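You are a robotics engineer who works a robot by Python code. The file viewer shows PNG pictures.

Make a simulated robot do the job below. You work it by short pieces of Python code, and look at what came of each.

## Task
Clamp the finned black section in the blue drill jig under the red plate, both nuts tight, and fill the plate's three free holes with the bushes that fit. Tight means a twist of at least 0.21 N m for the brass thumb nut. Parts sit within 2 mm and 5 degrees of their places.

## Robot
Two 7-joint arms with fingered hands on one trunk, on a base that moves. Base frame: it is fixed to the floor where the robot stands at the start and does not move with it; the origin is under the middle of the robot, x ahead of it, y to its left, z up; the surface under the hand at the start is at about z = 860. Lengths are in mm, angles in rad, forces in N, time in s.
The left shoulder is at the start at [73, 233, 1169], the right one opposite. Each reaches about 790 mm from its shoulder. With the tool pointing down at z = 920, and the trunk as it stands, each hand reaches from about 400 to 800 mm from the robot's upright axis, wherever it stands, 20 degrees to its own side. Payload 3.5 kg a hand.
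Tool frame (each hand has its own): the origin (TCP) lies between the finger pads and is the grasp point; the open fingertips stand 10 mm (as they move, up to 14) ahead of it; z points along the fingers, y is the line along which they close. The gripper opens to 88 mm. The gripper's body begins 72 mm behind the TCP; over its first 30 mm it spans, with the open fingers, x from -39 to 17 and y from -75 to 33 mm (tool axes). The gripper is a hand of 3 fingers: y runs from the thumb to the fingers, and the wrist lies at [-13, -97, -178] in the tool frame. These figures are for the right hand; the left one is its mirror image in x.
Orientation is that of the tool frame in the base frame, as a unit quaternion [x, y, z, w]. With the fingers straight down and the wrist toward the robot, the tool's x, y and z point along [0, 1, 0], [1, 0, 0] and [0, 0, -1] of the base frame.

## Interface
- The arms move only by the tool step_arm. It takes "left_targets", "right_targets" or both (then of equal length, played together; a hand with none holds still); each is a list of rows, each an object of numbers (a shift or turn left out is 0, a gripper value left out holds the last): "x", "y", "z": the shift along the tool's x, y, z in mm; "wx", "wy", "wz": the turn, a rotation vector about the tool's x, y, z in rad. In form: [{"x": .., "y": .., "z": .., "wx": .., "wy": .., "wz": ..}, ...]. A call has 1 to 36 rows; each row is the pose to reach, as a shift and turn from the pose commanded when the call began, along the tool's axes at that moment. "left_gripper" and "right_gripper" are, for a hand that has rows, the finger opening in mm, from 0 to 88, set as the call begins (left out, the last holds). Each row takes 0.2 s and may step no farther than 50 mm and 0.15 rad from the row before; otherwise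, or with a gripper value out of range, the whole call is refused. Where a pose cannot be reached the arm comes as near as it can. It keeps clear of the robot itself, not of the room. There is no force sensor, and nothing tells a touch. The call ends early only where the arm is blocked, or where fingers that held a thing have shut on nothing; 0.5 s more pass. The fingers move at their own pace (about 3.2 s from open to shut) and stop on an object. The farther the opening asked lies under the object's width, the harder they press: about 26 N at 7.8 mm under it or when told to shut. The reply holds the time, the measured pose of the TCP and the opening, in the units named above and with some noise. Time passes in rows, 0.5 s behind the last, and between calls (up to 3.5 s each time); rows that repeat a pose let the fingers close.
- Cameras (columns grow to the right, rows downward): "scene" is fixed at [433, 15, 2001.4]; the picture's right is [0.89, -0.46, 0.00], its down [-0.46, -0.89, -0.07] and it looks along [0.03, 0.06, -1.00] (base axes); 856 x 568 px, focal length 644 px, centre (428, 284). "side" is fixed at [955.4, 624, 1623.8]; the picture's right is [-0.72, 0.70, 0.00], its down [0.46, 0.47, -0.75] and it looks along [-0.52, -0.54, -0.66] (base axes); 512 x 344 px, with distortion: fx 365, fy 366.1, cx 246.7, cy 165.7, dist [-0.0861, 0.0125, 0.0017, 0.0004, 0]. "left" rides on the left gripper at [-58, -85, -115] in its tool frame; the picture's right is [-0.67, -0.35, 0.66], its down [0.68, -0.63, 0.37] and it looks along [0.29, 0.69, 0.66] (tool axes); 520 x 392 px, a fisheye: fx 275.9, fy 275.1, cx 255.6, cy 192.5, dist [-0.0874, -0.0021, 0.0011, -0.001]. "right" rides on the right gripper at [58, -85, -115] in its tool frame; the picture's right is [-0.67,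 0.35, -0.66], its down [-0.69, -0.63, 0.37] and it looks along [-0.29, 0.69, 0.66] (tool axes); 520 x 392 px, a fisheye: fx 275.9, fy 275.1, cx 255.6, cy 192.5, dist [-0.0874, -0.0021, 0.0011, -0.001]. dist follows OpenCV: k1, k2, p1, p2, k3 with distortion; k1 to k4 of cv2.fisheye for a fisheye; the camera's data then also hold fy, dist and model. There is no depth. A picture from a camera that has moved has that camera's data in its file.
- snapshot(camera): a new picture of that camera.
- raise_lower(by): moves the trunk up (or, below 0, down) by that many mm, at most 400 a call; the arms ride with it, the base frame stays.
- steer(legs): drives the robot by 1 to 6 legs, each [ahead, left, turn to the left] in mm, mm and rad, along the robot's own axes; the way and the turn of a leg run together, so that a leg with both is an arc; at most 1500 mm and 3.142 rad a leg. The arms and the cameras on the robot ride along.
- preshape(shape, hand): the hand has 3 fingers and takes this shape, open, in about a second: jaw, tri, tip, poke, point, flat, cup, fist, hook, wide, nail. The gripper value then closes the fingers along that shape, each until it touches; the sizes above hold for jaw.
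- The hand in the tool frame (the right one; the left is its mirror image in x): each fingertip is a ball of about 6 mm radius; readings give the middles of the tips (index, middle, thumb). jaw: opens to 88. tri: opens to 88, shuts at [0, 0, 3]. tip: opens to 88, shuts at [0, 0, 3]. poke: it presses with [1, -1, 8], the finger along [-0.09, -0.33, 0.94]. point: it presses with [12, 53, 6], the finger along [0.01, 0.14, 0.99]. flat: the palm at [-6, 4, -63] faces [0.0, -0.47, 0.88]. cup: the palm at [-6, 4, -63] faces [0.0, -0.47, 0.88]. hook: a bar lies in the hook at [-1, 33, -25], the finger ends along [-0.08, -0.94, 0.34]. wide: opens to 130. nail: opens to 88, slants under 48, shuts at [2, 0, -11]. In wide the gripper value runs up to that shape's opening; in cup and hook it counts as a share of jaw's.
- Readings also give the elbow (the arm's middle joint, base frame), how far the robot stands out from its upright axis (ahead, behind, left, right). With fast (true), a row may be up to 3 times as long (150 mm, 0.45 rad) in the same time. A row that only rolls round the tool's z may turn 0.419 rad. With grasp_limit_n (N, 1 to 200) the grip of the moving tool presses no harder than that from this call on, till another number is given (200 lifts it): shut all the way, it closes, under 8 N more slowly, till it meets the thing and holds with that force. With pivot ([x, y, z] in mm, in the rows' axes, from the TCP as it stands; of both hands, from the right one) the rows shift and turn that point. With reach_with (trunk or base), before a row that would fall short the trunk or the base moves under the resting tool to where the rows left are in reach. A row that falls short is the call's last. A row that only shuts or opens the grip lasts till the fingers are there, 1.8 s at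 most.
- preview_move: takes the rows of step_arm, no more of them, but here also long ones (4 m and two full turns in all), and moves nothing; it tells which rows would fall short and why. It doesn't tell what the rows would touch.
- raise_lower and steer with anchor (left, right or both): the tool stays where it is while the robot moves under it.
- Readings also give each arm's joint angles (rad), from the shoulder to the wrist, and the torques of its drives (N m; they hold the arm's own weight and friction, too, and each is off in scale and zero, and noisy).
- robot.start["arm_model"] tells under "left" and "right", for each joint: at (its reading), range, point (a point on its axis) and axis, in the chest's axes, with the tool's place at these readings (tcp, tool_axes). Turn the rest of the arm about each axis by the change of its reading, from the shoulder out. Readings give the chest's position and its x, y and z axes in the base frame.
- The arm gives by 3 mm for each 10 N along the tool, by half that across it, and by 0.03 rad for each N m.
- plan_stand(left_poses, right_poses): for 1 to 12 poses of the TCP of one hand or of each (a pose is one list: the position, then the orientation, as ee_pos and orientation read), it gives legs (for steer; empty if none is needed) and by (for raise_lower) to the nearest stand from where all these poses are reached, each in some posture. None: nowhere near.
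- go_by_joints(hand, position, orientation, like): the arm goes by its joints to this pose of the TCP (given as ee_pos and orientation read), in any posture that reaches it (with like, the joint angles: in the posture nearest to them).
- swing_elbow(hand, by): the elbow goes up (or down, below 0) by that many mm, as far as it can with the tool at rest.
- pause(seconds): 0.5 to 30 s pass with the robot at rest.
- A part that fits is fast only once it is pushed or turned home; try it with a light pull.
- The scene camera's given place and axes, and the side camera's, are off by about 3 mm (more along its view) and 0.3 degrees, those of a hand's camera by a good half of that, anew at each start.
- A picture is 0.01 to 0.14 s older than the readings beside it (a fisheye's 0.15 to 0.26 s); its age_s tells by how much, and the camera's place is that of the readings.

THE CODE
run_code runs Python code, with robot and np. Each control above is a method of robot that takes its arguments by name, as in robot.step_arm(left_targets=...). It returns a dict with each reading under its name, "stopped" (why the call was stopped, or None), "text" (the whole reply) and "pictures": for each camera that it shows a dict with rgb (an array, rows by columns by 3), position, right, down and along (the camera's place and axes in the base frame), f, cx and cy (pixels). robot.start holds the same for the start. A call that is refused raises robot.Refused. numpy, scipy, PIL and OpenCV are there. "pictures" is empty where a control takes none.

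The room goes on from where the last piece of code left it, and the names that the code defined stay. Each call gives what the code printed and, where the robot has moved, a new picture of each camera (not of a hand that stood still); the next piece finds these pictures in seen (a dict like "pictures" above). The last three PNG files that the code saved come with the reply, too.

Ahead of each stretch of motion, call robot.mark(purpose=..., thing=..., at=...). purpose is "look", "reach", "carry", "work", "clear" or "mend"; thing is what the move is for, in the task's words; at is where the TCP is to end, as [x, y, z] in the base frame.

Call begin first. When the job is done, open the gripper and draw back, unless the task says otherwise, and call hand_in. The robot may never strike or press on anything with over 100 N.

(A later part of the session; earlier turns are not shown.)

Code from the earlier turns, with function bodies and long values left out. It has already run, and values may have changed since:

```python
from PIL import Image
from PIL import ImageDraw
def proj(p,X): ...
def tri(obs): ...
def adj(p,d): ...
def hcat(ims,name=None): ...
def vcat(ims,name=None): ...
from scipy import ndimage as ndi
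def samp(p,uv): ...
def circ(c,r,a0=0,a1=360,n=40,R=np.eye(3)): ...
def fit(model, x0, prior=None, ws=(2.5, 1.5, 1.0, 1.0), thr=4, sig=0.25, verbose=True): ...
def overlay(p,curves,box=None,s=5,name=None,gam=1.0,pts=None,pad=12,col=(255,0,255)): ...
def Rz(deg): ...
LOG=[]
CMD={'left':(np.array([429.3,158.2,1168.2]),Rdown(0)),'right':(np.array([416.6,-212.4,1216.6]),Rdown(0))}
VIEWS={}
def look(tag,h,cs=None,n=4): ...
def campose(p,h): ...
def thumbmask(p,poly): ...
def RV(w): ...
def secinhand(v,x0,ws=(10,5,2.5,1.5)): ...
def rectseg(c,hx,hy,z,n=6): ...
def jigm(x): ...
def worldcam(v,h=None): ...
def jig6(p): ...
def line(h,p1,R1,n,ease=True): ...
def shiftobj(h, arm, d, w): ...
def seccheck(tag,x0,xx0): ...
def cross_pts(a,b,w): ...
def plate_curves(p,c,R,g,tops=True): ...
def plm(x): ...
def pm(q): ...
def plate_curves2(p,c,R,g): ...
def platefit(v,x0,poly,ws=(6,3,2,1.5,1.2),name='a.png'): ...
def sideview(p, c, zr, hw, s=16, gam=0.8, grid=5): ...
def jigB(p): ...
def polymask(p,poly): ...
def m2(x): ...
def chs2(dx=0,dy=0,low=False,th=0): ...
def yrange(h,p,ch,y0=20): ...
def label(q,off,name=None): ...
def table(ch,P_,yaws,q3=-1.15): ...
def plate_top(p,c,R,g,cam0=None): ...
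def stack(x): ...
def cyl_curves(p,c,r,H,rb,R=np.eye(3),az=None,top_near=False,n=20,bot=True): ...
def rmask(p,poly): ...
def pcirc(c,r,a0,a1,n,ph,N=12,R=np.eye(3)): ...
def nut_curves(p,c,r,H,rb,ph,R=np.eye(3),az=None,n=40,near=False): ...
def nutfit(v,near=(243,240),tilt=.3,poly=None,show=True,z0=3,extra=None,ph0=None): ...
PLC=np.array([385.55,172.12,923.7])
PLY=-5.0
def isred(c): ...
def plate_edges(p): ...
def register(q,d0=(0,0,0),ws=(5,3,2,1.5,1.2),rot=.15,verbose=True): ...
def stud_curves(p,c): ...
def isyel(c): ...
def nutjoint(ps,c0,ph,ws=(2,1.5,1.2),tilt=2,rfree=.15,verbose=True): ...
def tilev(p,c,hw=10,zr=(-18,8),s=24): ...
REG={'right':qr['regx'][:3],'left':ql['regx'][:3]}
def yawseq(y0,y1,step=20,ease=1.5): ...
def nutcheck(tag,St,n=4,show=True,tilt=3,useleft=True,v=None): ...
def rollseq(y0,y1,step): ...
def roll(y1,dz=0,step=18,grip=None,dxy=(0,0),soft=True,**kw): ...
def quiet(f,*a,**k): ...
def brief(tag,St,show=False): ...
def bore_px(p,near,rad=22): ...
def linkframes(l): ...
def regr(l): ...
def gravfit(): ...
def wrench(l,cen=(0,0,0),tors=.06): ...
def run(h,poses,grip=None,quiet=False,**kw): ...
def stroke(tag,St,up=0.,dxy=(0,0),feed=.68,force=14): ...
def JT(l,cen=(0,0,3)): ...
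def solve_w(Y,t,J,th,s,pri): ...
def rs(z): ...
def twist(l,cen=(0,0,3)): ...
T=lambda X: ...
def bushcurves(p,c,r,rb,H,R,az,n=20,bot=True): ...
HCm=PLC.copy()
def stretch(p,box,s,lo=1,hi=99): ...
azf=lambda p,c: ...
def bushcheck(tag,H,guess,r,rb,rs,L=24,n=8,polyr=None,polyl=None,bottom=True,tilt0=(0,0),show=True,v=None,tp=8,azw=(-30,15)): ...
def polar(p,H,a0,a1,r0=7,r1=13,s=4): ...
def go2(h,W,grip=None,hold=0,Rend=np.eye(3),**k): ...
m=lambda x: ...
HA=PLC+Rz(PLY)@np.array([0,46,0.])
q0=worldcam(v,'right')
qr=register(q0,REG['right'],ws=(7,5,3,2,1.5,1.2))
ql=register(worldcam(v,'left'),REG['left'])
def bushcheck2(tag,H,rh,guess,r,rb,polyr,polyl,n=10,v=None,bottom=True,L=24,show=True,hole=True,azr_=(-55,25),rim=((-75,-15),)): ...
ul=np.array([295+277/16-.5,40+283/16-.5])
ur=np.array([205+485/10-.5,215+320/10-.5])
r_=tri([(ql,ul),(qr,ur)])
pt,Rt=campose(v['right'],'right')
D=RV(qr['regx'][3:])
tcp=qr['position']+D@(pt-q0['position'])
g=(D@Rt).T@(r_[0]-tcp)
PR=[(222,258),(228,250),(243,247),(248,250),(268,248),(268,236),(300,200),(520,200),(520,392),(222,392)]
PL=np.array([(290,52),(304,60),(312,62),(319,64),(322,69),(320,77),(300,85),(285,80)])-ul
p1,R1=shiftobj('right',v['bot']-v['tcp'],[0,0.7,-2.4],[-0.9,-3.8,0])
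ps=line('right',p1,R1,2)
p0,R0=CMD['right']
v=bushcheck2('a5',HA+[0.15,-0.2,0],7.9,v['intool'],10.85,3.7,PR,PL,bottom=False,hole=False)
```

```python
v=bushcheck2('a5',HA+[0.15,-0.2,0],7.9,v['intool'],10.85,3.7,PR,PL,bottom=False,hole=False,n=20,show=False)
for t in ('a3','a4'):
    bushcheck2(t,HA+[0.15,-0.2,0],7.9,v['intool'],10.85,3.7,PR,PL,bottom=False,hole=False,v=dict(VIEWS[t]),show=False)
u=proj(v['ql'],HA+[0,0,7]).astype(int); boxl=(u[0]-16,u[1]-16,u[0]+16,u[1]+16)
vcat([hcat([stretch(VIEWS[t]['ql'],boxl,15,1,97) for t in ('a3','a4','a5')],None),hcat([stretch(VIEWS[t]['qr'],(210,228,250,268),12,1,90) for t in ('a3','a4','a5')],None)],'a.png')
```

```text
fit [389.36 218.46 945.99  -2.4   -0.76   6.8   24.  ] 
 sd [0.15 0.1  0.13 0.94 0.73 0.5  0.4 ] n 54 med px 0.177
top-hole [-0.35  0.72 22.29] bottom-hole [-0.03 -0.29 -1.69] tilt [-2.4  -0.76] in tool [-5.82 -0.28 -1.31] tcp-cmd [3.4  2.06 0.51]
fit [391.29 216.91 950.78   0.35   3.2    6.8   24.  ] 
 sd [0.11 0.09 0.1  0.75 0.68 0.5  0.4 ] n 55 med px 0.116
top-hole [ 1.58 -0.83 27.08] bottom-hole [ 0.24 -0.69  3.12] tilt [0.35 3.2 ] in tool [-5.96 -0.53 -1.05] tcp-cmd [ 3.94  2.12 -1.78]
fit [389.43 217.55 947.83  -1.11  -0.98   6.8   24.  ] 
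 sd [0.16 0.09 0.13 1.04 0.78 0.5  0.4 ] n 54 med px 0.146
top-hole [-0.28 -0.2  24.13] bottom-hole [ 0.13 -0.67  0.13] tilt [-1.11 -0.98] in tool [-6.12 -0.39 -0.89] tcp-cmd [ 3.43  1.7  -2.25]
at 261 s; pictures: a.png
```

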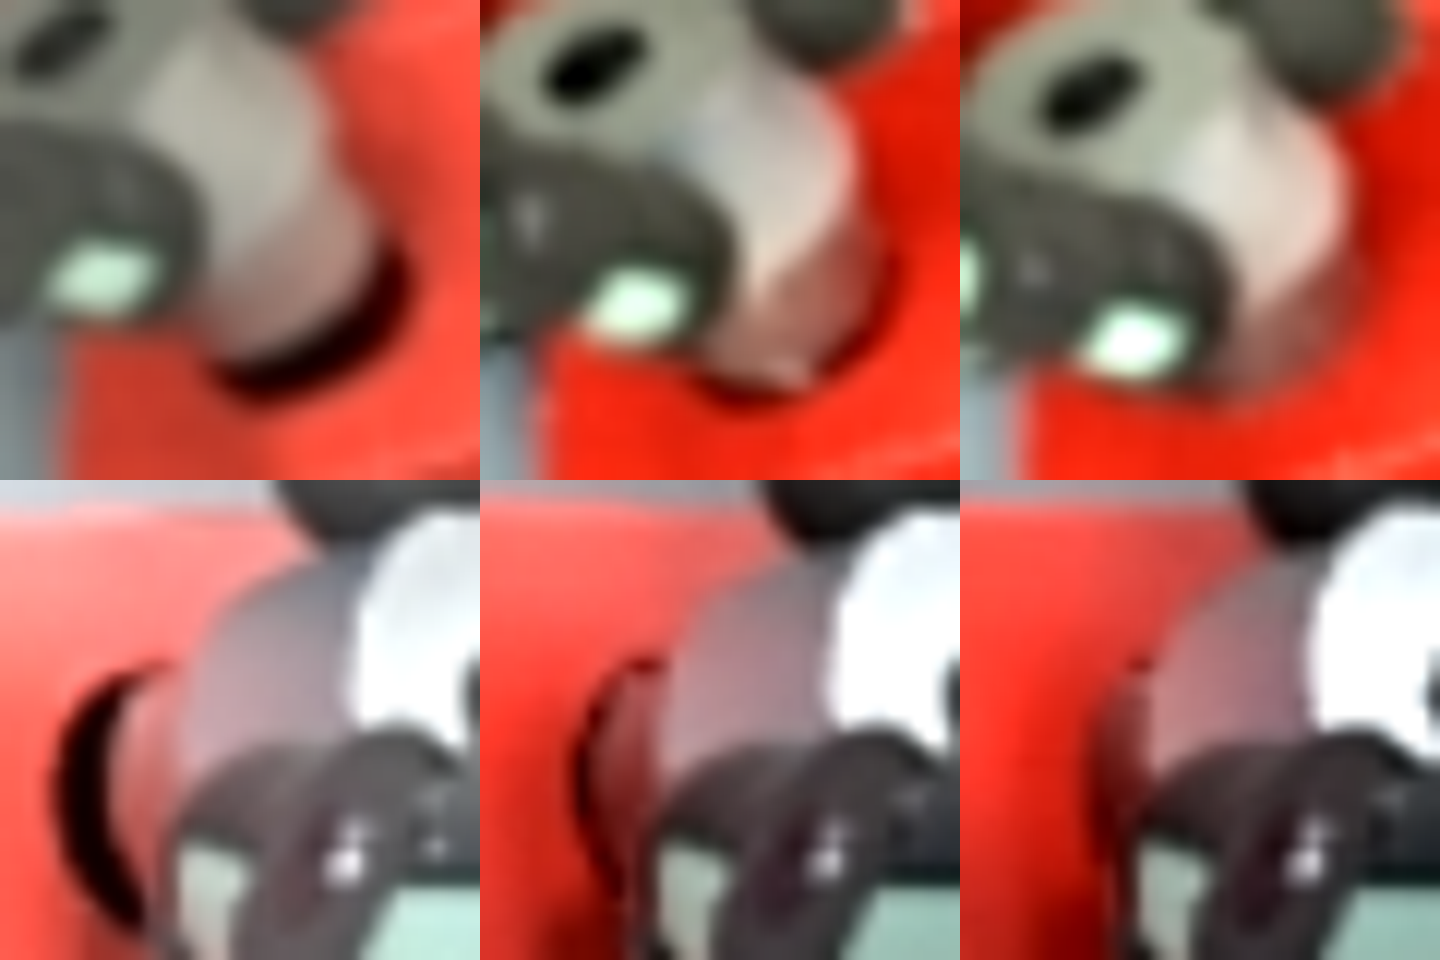

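```python
x=v['x']; R_=RV([x[3],x[4],0]); arm=x[:3]-22*R_[:,2]-v['tcp']
def step(arm,d,w,tw):
    p0,R0=CMD['right']; D=RV([0,0,tw])@RV(w); return p0+arm+np.array(d)-D@arm, D@R0
ps=[step(arm,[0,0.1,1.8],[1.2,0.6,0],2),step(arm,[0,0.1,1.2],[1.8,0.9,0],5),step(arm,[0,0.1,0],[1.6,0.8,0],8)]
run('right',ps+[ps[-1]])
v=bushcheck2('a6',HA+[0.15,-0.2,0],7.9,v['intool'],10.85,3.7,PR,PL,bottom=False,hole=False)
print(twist(LOG[-1]))
```

```text
t=262.0 right pos [381.7 223.  946.1] yaw 49.9 err [-0.3   3.15  2.05] rot [ 0.26 -0.06 -0.08] open 12.3 stopped None
   q [ 1.31  0.45 -1.48  1.89  0.95 -1.19  1.4 ] tq [14.52  5.24  2.83  1.55 -0.13 -0.41  0.05] tips [[4.3, 7.4, 2.5], [-9.3, 12.4, 2.5], [1.4, -13.4, 1.9]]
fit [389.59 217.88 946.11  -1.67  -1.2    6.8   24.  ] 
 sd [0.13 0.08 0.11 0.94 0.64 0.5  0.4 ] n 50 med px 0.104
top-hole [-0.12  0.13 22.41] bottom-hole [ 0.38 -0.57 -1.57] tilt [-1.67 -1.2 ] in tool [-5.46  0.08 -1.99] tcp-cmd [ 3.47  1.52 -0.07]
(array([-1.72, -1.09,  2.8 , -0.02, -0.  ,  0.  ]), np.float64(0.047), 3.1)
at 262 s; pictures: scene, right, side, a.png
```

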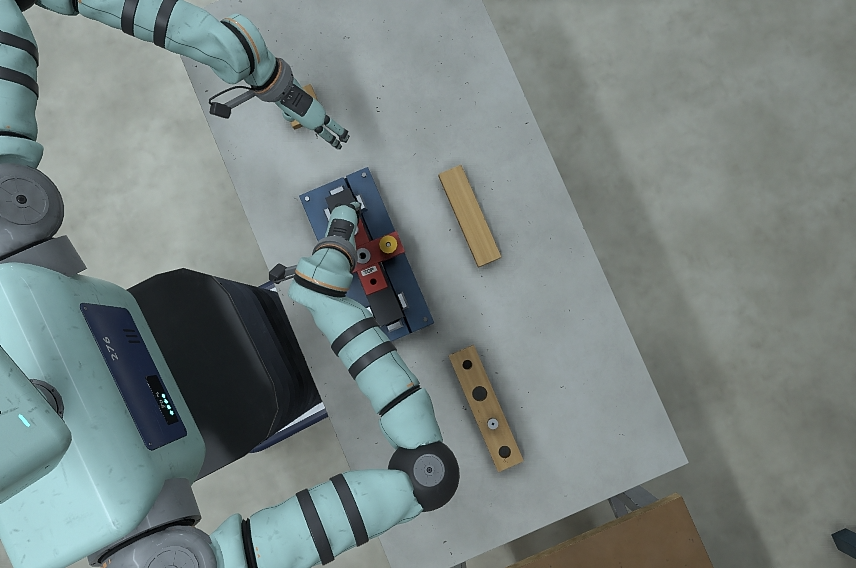

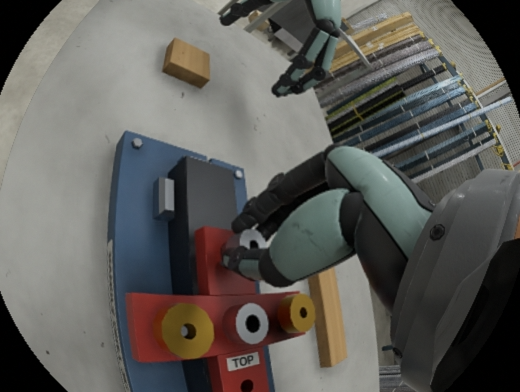

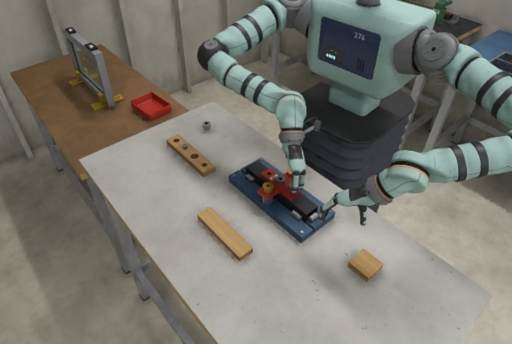

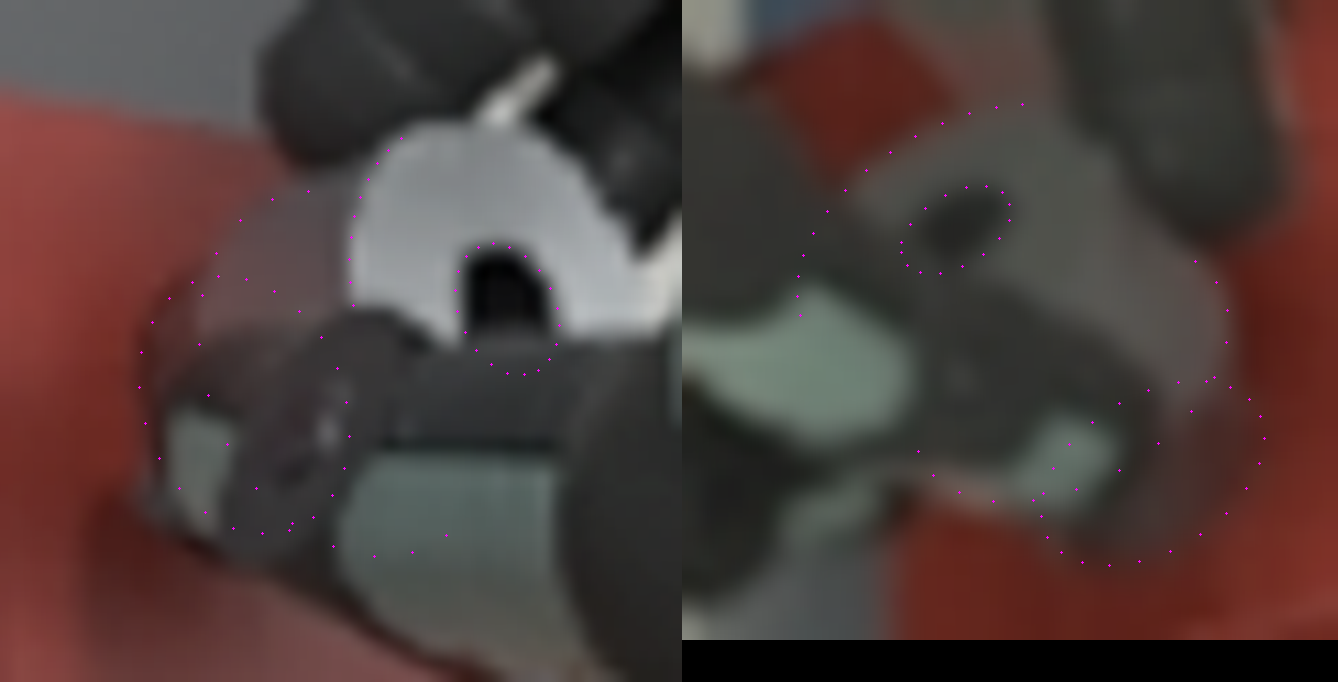

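```python
p0,R0=CMD['right']
run('right',[(p0+d,R0) for d in np.array([[-0.1,0.4,2.0],[-0.3,1.1,2.0],[-0.3,1.1,1.0],[-0.3,1.1,1.0]])])
PR=[(220,258),(226,249),(243,245),(248,248),(268,247),(268,236),(300,200),(520,200),(520,392),(220,392)]
v=bushcheck2('a7',HA+[0.15,-0.2,0],7.9,v['intool'],10.85,3.7,PR,PL+[1,-1],bottom=False,hole=False)
print(twist(LOG[-1]))
```

```text
t=262.8 right pos [381.4 223.5 946.3] yaw 49.8 err [-0.3   2.55  1.25] rot [ 0.22 -0.17 -0.19] open 11.5 stopped None
   q [ 1.31  0.45 -1.48  1.89  0.95 -1.2   1.4 ] tq [15.93  3.8   3.41  1.38 -0.3  -0.31  0.09] tips [[4.3, 7.4, 2.5], [-9.9, 12.5, 3.3], [0.3, -12.9, 1.1]]
fit [390.38 217.62 946.03  -3.06  -1.65   6.8   24.  ] 
 sd [0.15 0.09 0.13 1.07 0.87 0.5  0.4 ] n 46 med px 0.104
top-hole [ 0.68 -0.13 22.33] bottom-hole [ 1.37 -1.4  -1.63] tilt [-3.06 -1.65] in tool [-6.18  0.29 -1.25] tcp-cmd [ 3.83  0.44 -0.45]
(array([-1.33,  0.22,  1.97, -0.01, -0.01,  0.03]), np.float64(0.047), 1.3)
at 263 s; pictures: scene, side, a.png
```

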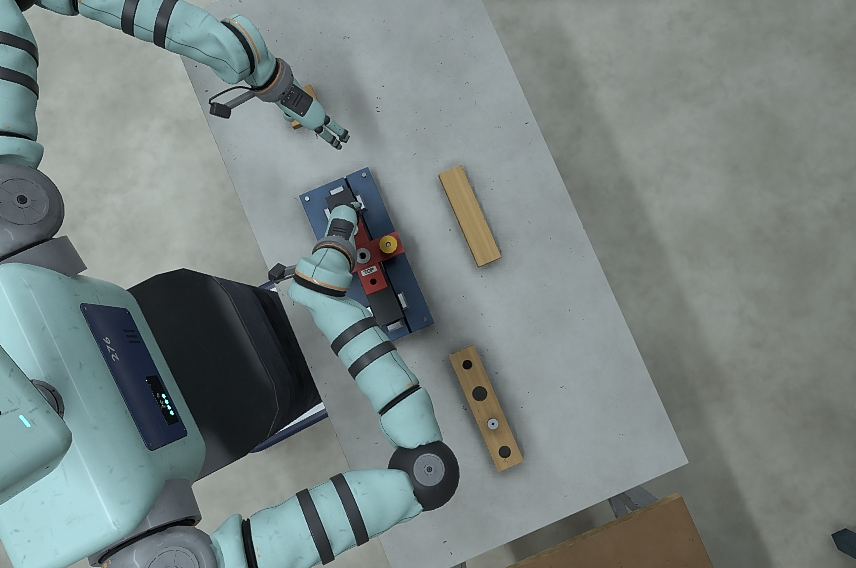

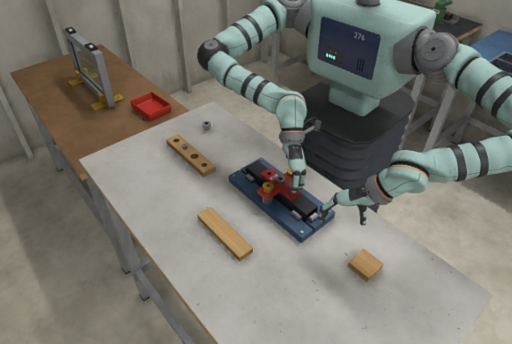

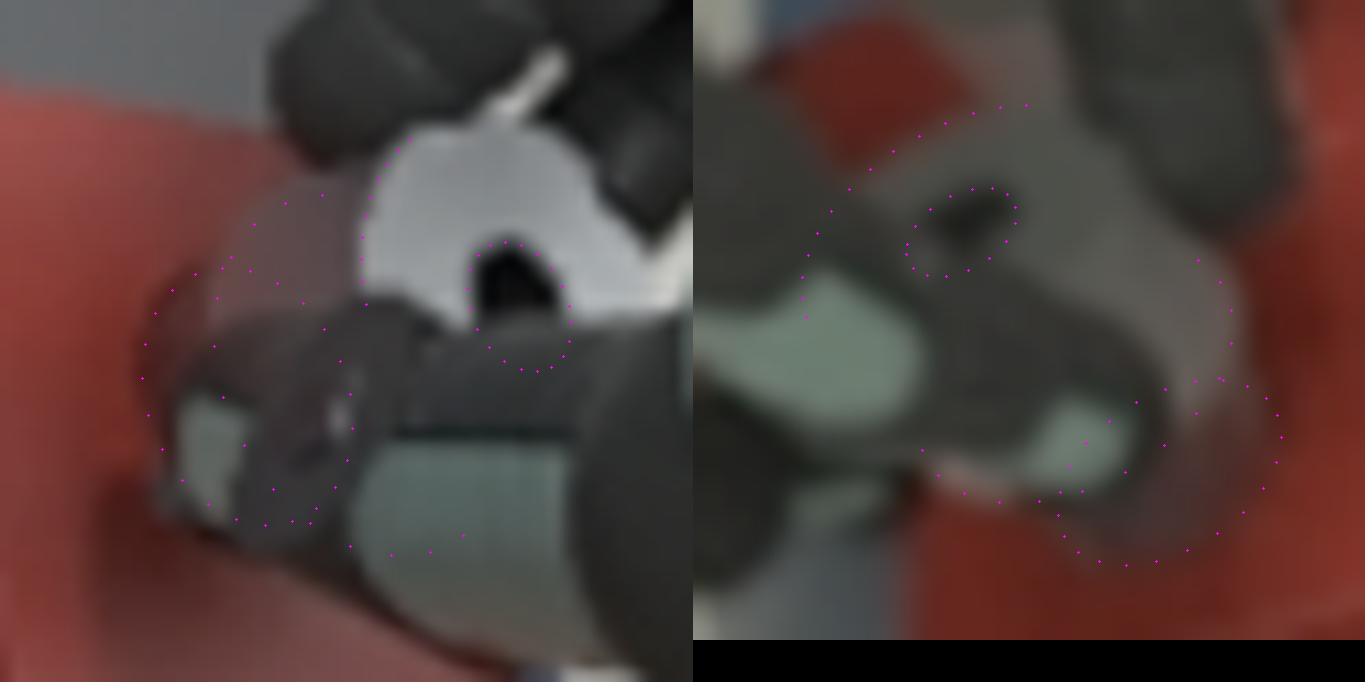

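```python
v=bushcheck2('a7',HA+[0.15,-0.2,0],7.9,v['intool'],10.85,3.7,PR,PL+[1,-1],bottom=False,hole=False,n=20,show=False)
# the empty holes from earlier views
HB=PLC+Rz(PLY)@np.array([0,-46,0.])
for nm,H,r0 in (('A',HA,8),('B',HB,5.6)):
  for t in ('c3','c4','c5','c7','c8','c9'):
    w=VIEWS[t]
    if 'qr' not in w: continue
    o=[]
    for k in ('qr','ql'):
        p=dict(w[k]); p.pop('mask',None)
        o.append(fit(lambda y:[(p,circ(H+np.r_[y[:2],0],y[2],0,355,50))],[0,0,r0],prior=[2,2,2],ws=(1.5,1,.8),verbose=False))
    print(nm,t,*o)
def rectp(p,H,half=13,s=16,gain=2.0,rh=8.0):
    g=np.arange(-half,half,1/s); X=H+np.stack([np.tile(g,(len(g),1)),-np.tile(g[:,None],(1,len(g))),np.zeros((len(g),len(g)))],-1)
    a=samp(p,proj(p,X.reshape(-1,3))).reshape(len(g),len(g),3); im=Image.fromarray(np.clip(a*gain,0,255).astype(np.uint8)); d=ImageDraw.Draw(im)
    for t in np.radians(np.arange(0,360,10)): u=np.array([half+rh*np.cos(t),half-rh*np.sin(t)])*s; d.ellipse([u[0]-1,u[1]-1,u[0]+1,u[1]+1],fill=(0,255,0))
    return im
vcat([hcat([rectp(VIEWS[t][k],HA,s=12) for t in ('c8','a3','a4','a5','a6','a7')],None) for k in ('ql','qr')],'a.png')
```

```text
fit [390.42 217.63 946.    -3.15  -1.71   6.8   24.  ] 
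 sd [0.15 0.09 0.13 1.09 0.88 0.5  0.4 ] n 46 med px 0.108
top-hole [ 0.71 -0.12 22.3 ] bottom-hole [ 1.43 -1.43 -1.65] tilt [-3.15 -1.71] in tool [-6.2   0.32 -1.22] tcp-cmd [ 3.83  0.44 -0.45]
A c4 [-0.11  0.03  7.91] [ 0.05 -0.2   7.51]
A c5 [-0.05  0.02  7.9 ] [ 0.22 -0.23  7.57]
A c7 [-0.15 -0.01  7.85] [ 0.21 -0.13  7.55]
A c8 [-0.11  0.01  7.88] [ 0.12 -0.29  7.51]
A c9 [-0.06  0.    7.89] [ 0.25 -0.26  7.59]
B c4 [0.01 0.08 5.46] [-2.31  0.9   6.27]
B c5 [-0.    0.09  5.43] [ 7.15 -1.47  3.1 ]
B c7 [0.06 0.08 5.46] [-2.56 -4.99  7.59]
B c8 [-0.    0.09  5.44] [-2.73  0.28  8.01]
B c9 [0.01 0.12 5.46] [0.85 0.44 4.38]
at 263 s; pictures: a.png
```

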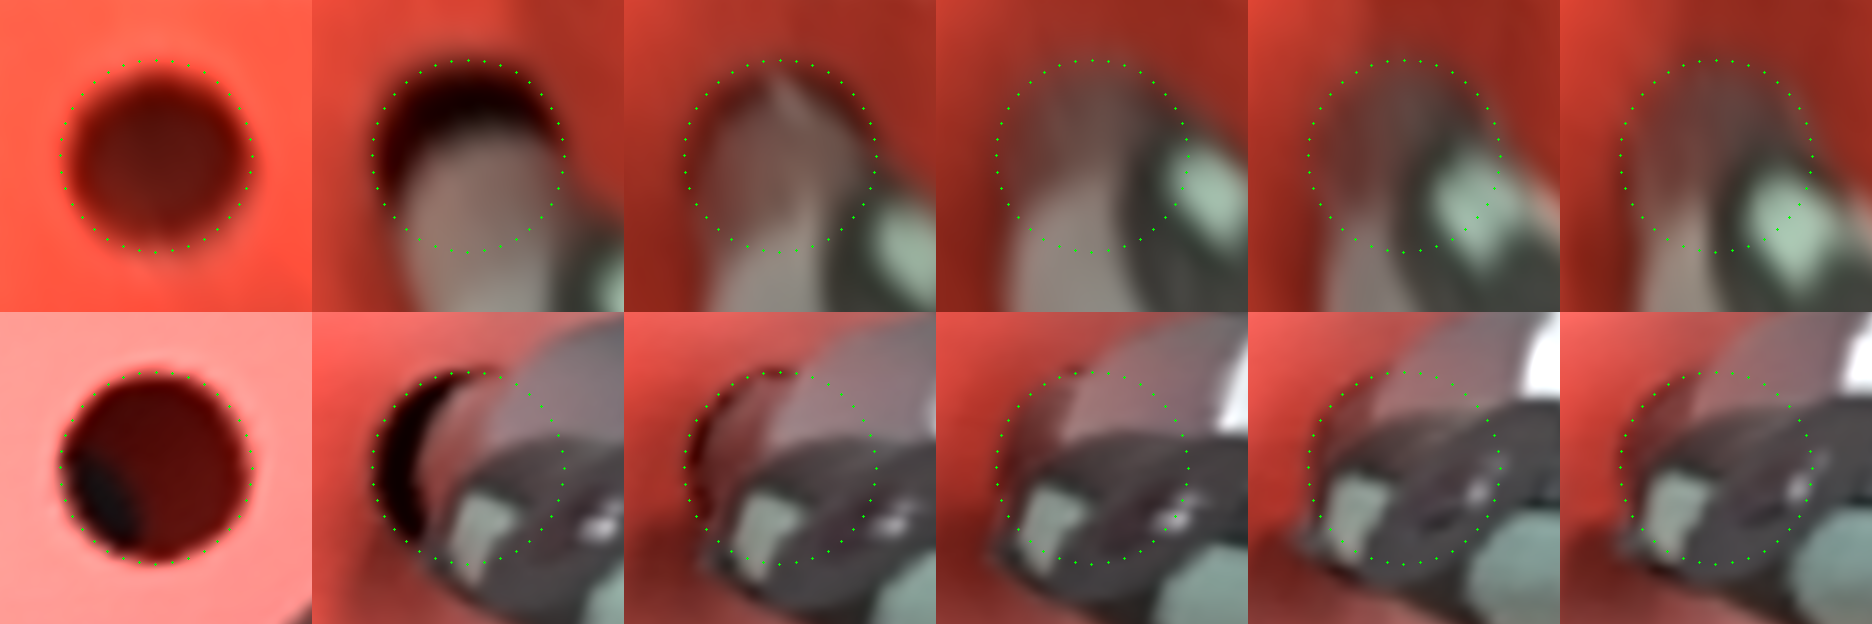

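```python
def cams(t):
    w=VIEWS[t]; q0=worldcam(w,'right'); qr=register(q0,REG['right'],ws=(7,5,3,2,1.5,1.2),verbose=False); ql=register(worldcam(w,'left'),REG['left'],verbose=False)
    return qr,adj(ql,np.r_[-0.25,0.22,0,0,0,0])
HA_=HA+[-0.1,0,0]
def prof(p,H,a,ch):
    r=np.arange(5,12,.05); o=0
    for da in (-6,-3,0,3,6):
        t=np.radians(a+da); X=H+np.stack([r*np.cos(t),r*np.sin(t),0*r],-1); s=samp(p,proj(p,X)); o=o+s/5
    return r,o
for t in ('c8','a3','a4','a5','a6','a7'):
    qr,ql=cams(t); out=[]
    for p,A in ((ql,(60,80,100,120,140,160,180)),(qr,(105,120,135,150,165,180,195))):
        o=[]
        for a in A:
            r,s=prof(p,HA_,a,0); c=s[:,0]-s[:,1]; g=np.gradient(ndi.gaussian_filter1d(c,4)); o.append(r[g.argmax()])
        out.append(np.array(o))
    print(t,*out)
```

```text
c8 [7.35 7.25 7.5  7.25 7.4  7.55 7.5 ] [7.75 7.7  7.65 7.65 7.8  7.75 7.55]
a3 [7.   7.4  7.75 7.65 6.6  7.8  7.65] [7.85 7.65 7.4  7.5  7.6  7.65 7.7 ]
a4 [7.85 8.   8.15 7.9  7.75 7.75 7.75] [8.15 8.1  8.   8.05 8.15 8.1  8.  ]
a5 [8.2  8.15 8.05 8.   7.95 7.9  7.9 ] [8.15 8.   7.9  7.85 7.75 7.75 7.5 ]
a6 [8.   7.95 8.15 8.25 8.   8.   7.65] [8.05 7.9  8.05 8.   7.95 7.65 7.75]
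a7 [8.05 8.   8.25 8.1  7.9  7.7  8.1 ] [8.15 8.05 8.   8.   8.1  7.75 7.5 ]
at 263 s; pictures: none, as the robot has not moved
```

```python
def rectc(p,H,half=13,s=14,ch=0,lo=30,hi=120,rh=8.0):
    g=np.arange(-half,half,1/s); X=H+np.stack([np.tile(g,(len(g),1)),-np.tile(g[:,None],(1,len(g))),np.zeros((len(g),len(g)))],-1)
    a=samp(p,proj(p,X.reshape(-1,3))).reshape(len(g),len(g),3)@np.array([.3,.59,.11]); im=Image.fromarray(np.clip((a-lo)/(hi-lo)*255,0,255).astype(np.uint8)).convert('RGB'); d=ImageDraw.Draw(im)
    for t in np.radians(np.arange(0,360,15)): u=np.array([half+rh*np.cos(t),half-rh*np.sin(t)])*s; d.ellipse([u[0]-1,u[1]-1,u[0]+1,u[1]+1],fill=(0,255,0))
    return im
CM={t:cams(t) for t in ('c4','c5','c6','c7','a3','a4','a5','a6','a7')}
vcat([hcat([rectc(CM[t][k],HA_,lo=20,hi=85) for t in ('a4','a5','a6','a7')],None) for k in (1,0)],'a.png')
vcat([hcat([rectc(CM[t][k],HCm+[0,-.2,0],lo=20,hi=85,rh=10.45) for t in ('c4','c5','c6','c7')],None) for k in (1,0)],'b.png')
```

```text
at 263 s; pictures: a.png, b.png
```

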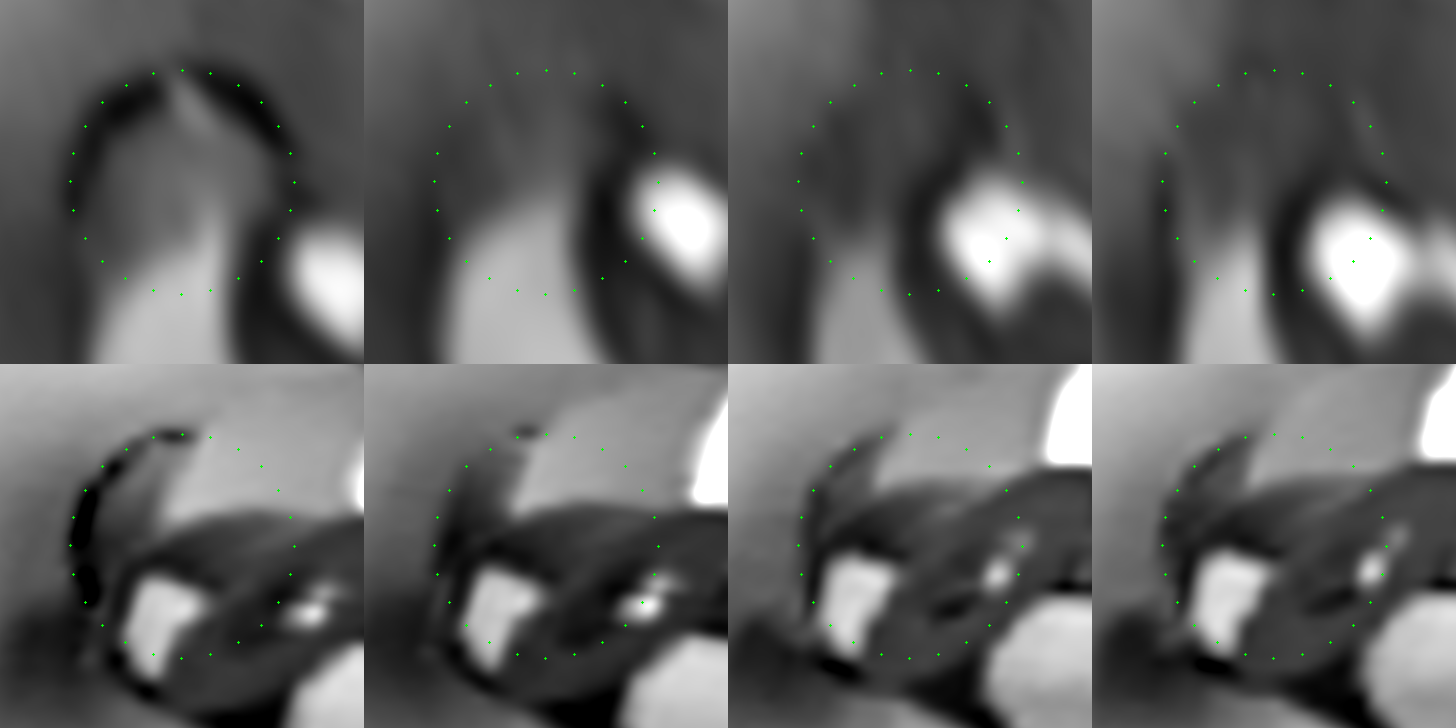

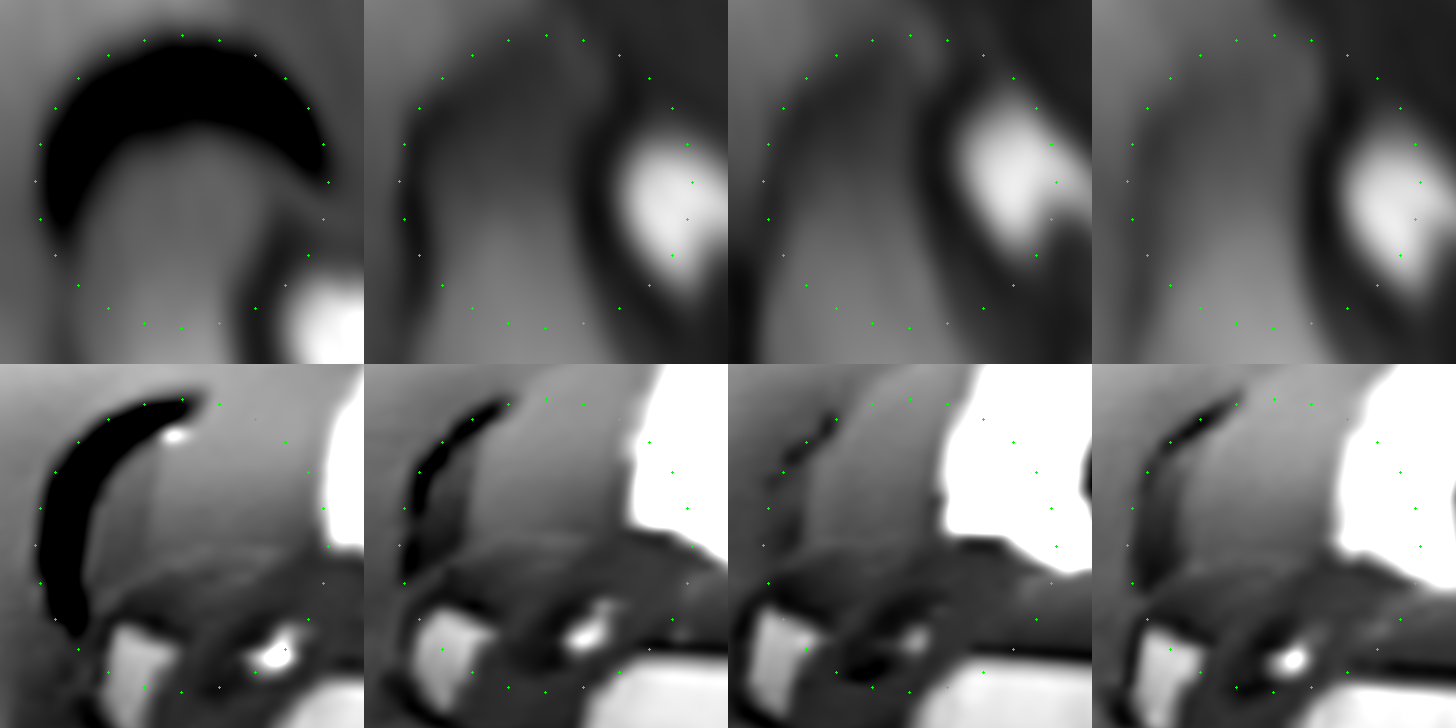

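```python
arm=v['x'][:3]-v['tcp']
ps=[step(arm,[-0.2,-0.5,2.2],[-1.0,-1.0,0],0),step(arm,[-0.4,-0.85,1.6],[-2.1,-2.0,0],0),step(arm,[-0.4,-0.85,0.0],[-2.1,-2.0,0],0)]
run('right',ps+[ps[-1]])
v=bushcheck2('a8',HA+[0.15,-0.2,0],7.9,v['intool'],10.85,3.7,PR,PL+[1,-1],bottom=False,hole=False)
print(twist(LOG[-1]))
CM['a8']=cams('a8')
vcat([hcat([rectc(CM[t][k],HA_,lo=20,hi=85) for t in ('a7','a8')],None) for k in (1,0)],'b.png')
```

```text
t=263.7 right pos [381.1 222.7 945.2] yaw 50.1 err [-0.26  2.66  0.46] rot [ 0.27 -0.11 -0.04] open 11.4 stopped None
   q [ 1.32  0.43 -1.49  1.9   0.95 -1.25  1.43] tq [15.19  5.37  2.76  0.62 -0.1  -0.55 -0.01] tips [[5.1, 6.6, 2.8], [-10.5, 14.2, 2.4], [0.3, -12.9, 1.1]]
fit [389.86 217.63 945.89  -2.61  -2.47   6.8   24.  ] 
 sd [0.17 0.09 0.13 1.15 0.95 0.5  0.4 ] n 41 med px 0.108
top-hole [ 0.15 -0.11 22.19] bottom-hole [ 1.18 -1.2  -1.76] tilt [-2.61 -2.47] in tool [-6.88  0.64 -1.02] tcp-cmd [ 2.92  1.49 -0.42]
(array([-2.65, -0.51,  4.21,  0.  ,  0.01, -0.08]), np.float64(0.048), 1.3)
at 264 s; pictures: scene, side, a.png, b.png
```

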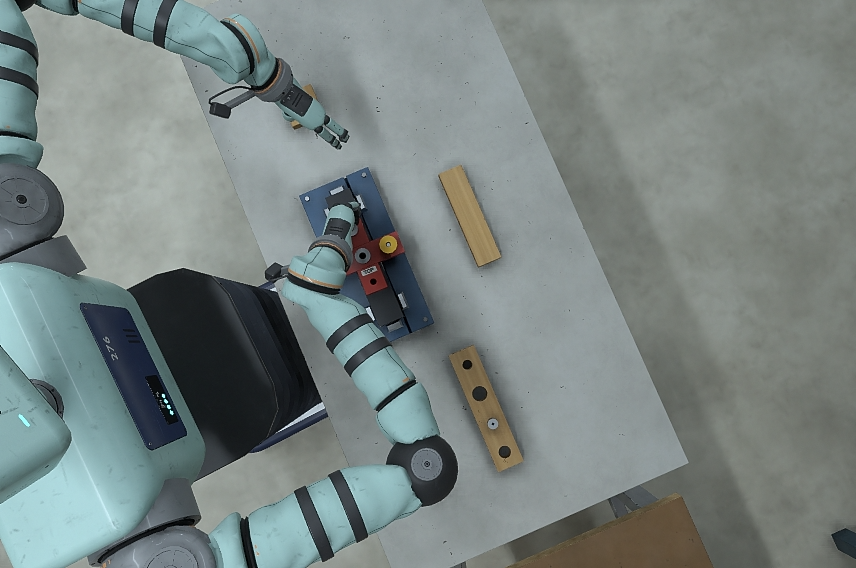

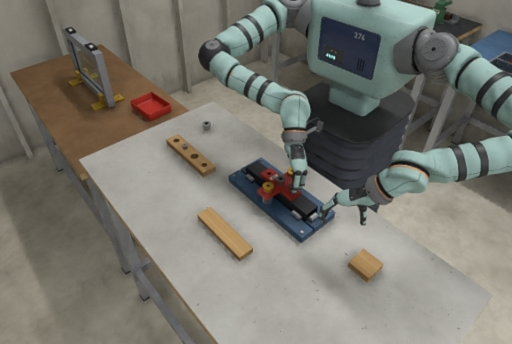

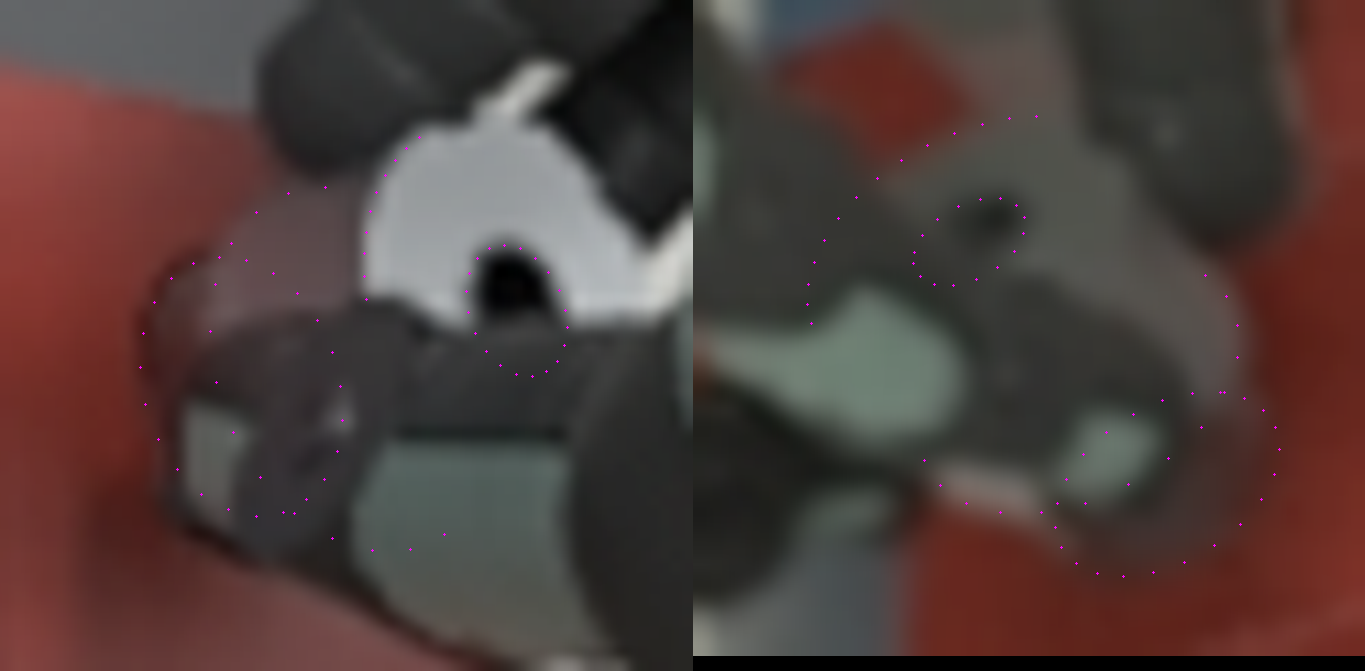

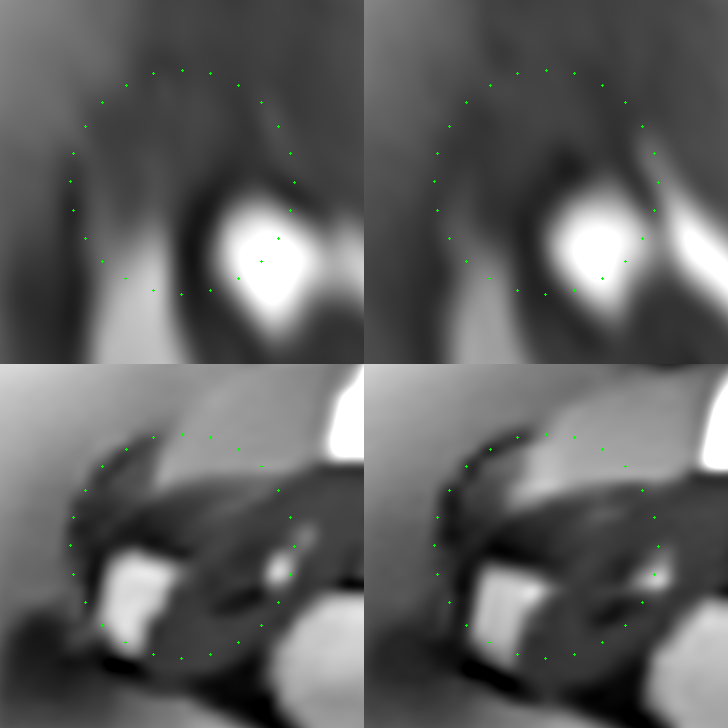

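```python
v=bushcheck2('a8',HA+[0.15,-0.2,0],7.9,v['intool'],10.85,3.7,PR,PL+[1,-1],bottom=False,hole=False,n=20,show=False); CM['a8']=cams('a8')
def full(t,x0,prior,bot=True,lb=(0,345),show=False,H=HA_,rs=7.65):
    qr,ql=CM[t]; c0=H+[0,0,22]; azr,azl=azf(qr,c0),azf(ql,c0)
    def m(x):
        R=RV([x[3],x[4],0]); c=H+x[:3]; r,rb,L=x[5:8]; b=c-L*R[:,2]; hb=c-13*R[:,2]
        o=[(qr,circ(c,rb,azr-170,azr+0,12,R)),(ql,circ(c,rb,azl+lb[0],azl+lb[1],14,R)),(ql,circ(c,r,azl+140,azl+215,10,R)),(qr,circ(c,r,azr-70,azr-15,10,R)),(qr,circ(hb,r,azr-85,azr-35,10,R)),(ql,circ(hb,r,azl+50,azl+90,6,R))]
        if bot: o+=[(ql,circ(b,rs,azl-65,azl+65,14,R)),(qr,circ(b,rs,azr-60,azr+20,12,R))]
        return o
    x=fit(m,x0,prior=prior,thr=1.5,ws=(1.5,1.2,1,.8),verbose=False); R=RV([x[3],x[4],0])
    print(t,x,'bottom',x[:3]-x[7]*R[:,2],'sd',fit.sd[:5])
    if show: hcat([overlay(p,[X for p2,X in m(x) if p2 is p]+[circ(H+x[:3]-x[7]*R[:,2],rs,R=R,n=24)],s=s_,gam=.8,pad=pad) for p,s_,pad in ((qr,12,12),(ql,18,6))],'a.png')
    return x
x3=full('a3',[1.6,-.7,27,1,4,10.6,3.4,22.5],[3,3,3,5,5,1,1,1])
for t,c in (('a4',(-.2,0,24.1)),('a5',(-.3,.9,22.3)),('a6',(-.1,.4,22.3)),('a7',(.5,.2,22.3)),('a8',(0,.2,22.3))):
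    x=full(t,np.r_[c,0,0,x3[5:]],[3,3,3,5,5,.01,.01,.01],bot=False,lb=(0,345) if t in('a4','a5') else (20,200),show=True)
```

```text
fit [389.87 217.65 945.87  -2.55  -2.35   6.8   24.  ] 
 sd [0.17 0.09 0.13 1.11 0.95 0.5  0.4 ] n 41 med px 0.108
top-hole [ 0.16 -0.1  22.17] bottom-hole [ 1.15 -1.16 -1.79] tilt [-2.55 -2.35] in tool [-6.88  0.66 -0.98] tcp-cmd [ 2.91  1.49 -0.4 ]
a3 [ 1.73 -0.81 27.14  0.55  3.59 10.8   3.47 23.2 ] bottom [ 0.27 -0.59  3.98] sd [0.1  0.11 0.1  0.41 0.35]
a4 [-0.38 -0.13 24.35 -0.28 -0.23 10.8   3.47 23.2 ] bottom [-0.29 -0.25  1.15] sd [0.08 0.07 0.08 0.48 0.5 ]
a5 [-0.21  0.63 22.35 -2.56 -0.59 10.8   3.47 23.2 ] bottom [ 0.03 -0.41 -0.83] sd [0.09 0.07 0.09 0.51 0.49]
a6 [-0.11  0.07 22.55 -1.11 -0.77 10.8   3.47 23.2 ] bottom [ 0.2  -0.38 -0.65] sd [0.07 0.07 0.08 0.52 0.5 ]
a7 [ 0.28 -0.17 22.72 -0.36  0.07 10.8   3.47 23.2 ] bottom [ 0.25 -0.32 -0.48] sd [0.09 0.07 0.09 0.58 0.54]
a8 [-0.01 -0.17 22.39 -2.13 -0.83 10.8   3.47 23.2 ] bottom [ 0.32 -1.03 -0.8 ] sd [0.08 0.07 0.09 0.59 0.51]
at 264 s; pictures: a.png
```

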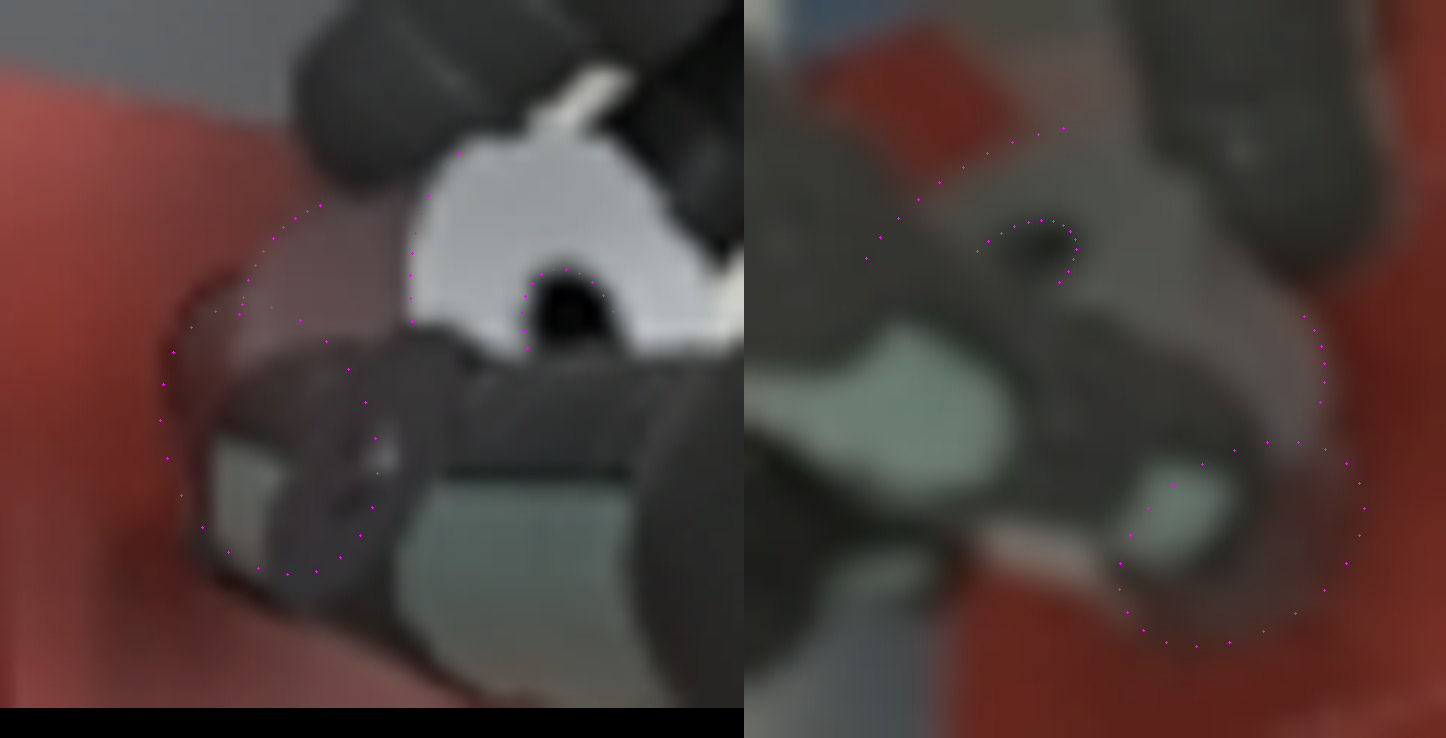

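```python
arm=v['x'][:3]-v['tcp']; u=np.array([np.cos(np.radians(135)),np.sin(np.radians(135)),0]); Z=np.array([0,0,1.])
ps=[step(arm,1.8*u+0.3*Z,[1.0,1.0,0],0),step(arm,2.0*u+1.4*Z,[2.8,2.8,0],0),step(arm,0.7*u+1.2*Z,[3.6,3.6,0],0),step(arm,0.4*u-0.8*Z,[3.6,3.6,0],0)]
run('right',ps+[ps[-1]])
v=bushcheck2('a9',HA+[0.15,-0.2,0],7.9,v['intool'],10.8,3.5,PR,PL+[1,-1],bottom=False,hole=False)
print(twist(LOG[-1]))
CM['a9']=cams('a9')
vcat([hcat([rectc(CM[t][k],HA_,lo=20,hi=85) for t in ('a8','a9')],None) for k in (1,0)],'b.png')
```

```text
t=265.2 right pos [382.3 222.2 944.3] yaw 49.7 err [ 1.3   1.8  -0.25] rot [-0.03 -0.03 -0.14] open 13.0 stopped None
   q [ 1.29  0.46 -1.47  1.89  0.95 -1.16  1.38] tq [16.59  3.35  4.45  2.18 -0.25  0.18  0.08] tips [[5.3, 7.0, 2.5], [-10.5, 14.2, 2.4], [-2.3, -13.2, 2.9]]
fit [390.08 217.79 943.48  -0.15   0.52   6.8   24.  ] 
 sd [0.12 0.08 0.1  0.95 0.94 0.5  0.4 ] n 42 med px 0.053
top-hole [ 0.37  0.05 19.78] bottom-hole [ 0.16 -0.01 -4.22] tilt [-0.15  0.52] in tool [-7.32  0.82 -1.31] tcp-cmd [ 2.98  1.52 -2.33]
(array([ 0.47, -0.35, -1.43, -0.  ,  0.01, -0.04]), np.float64(0.047), 1.4)
at 265 s; pictures: scene, right, side, a.png, b.png
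```

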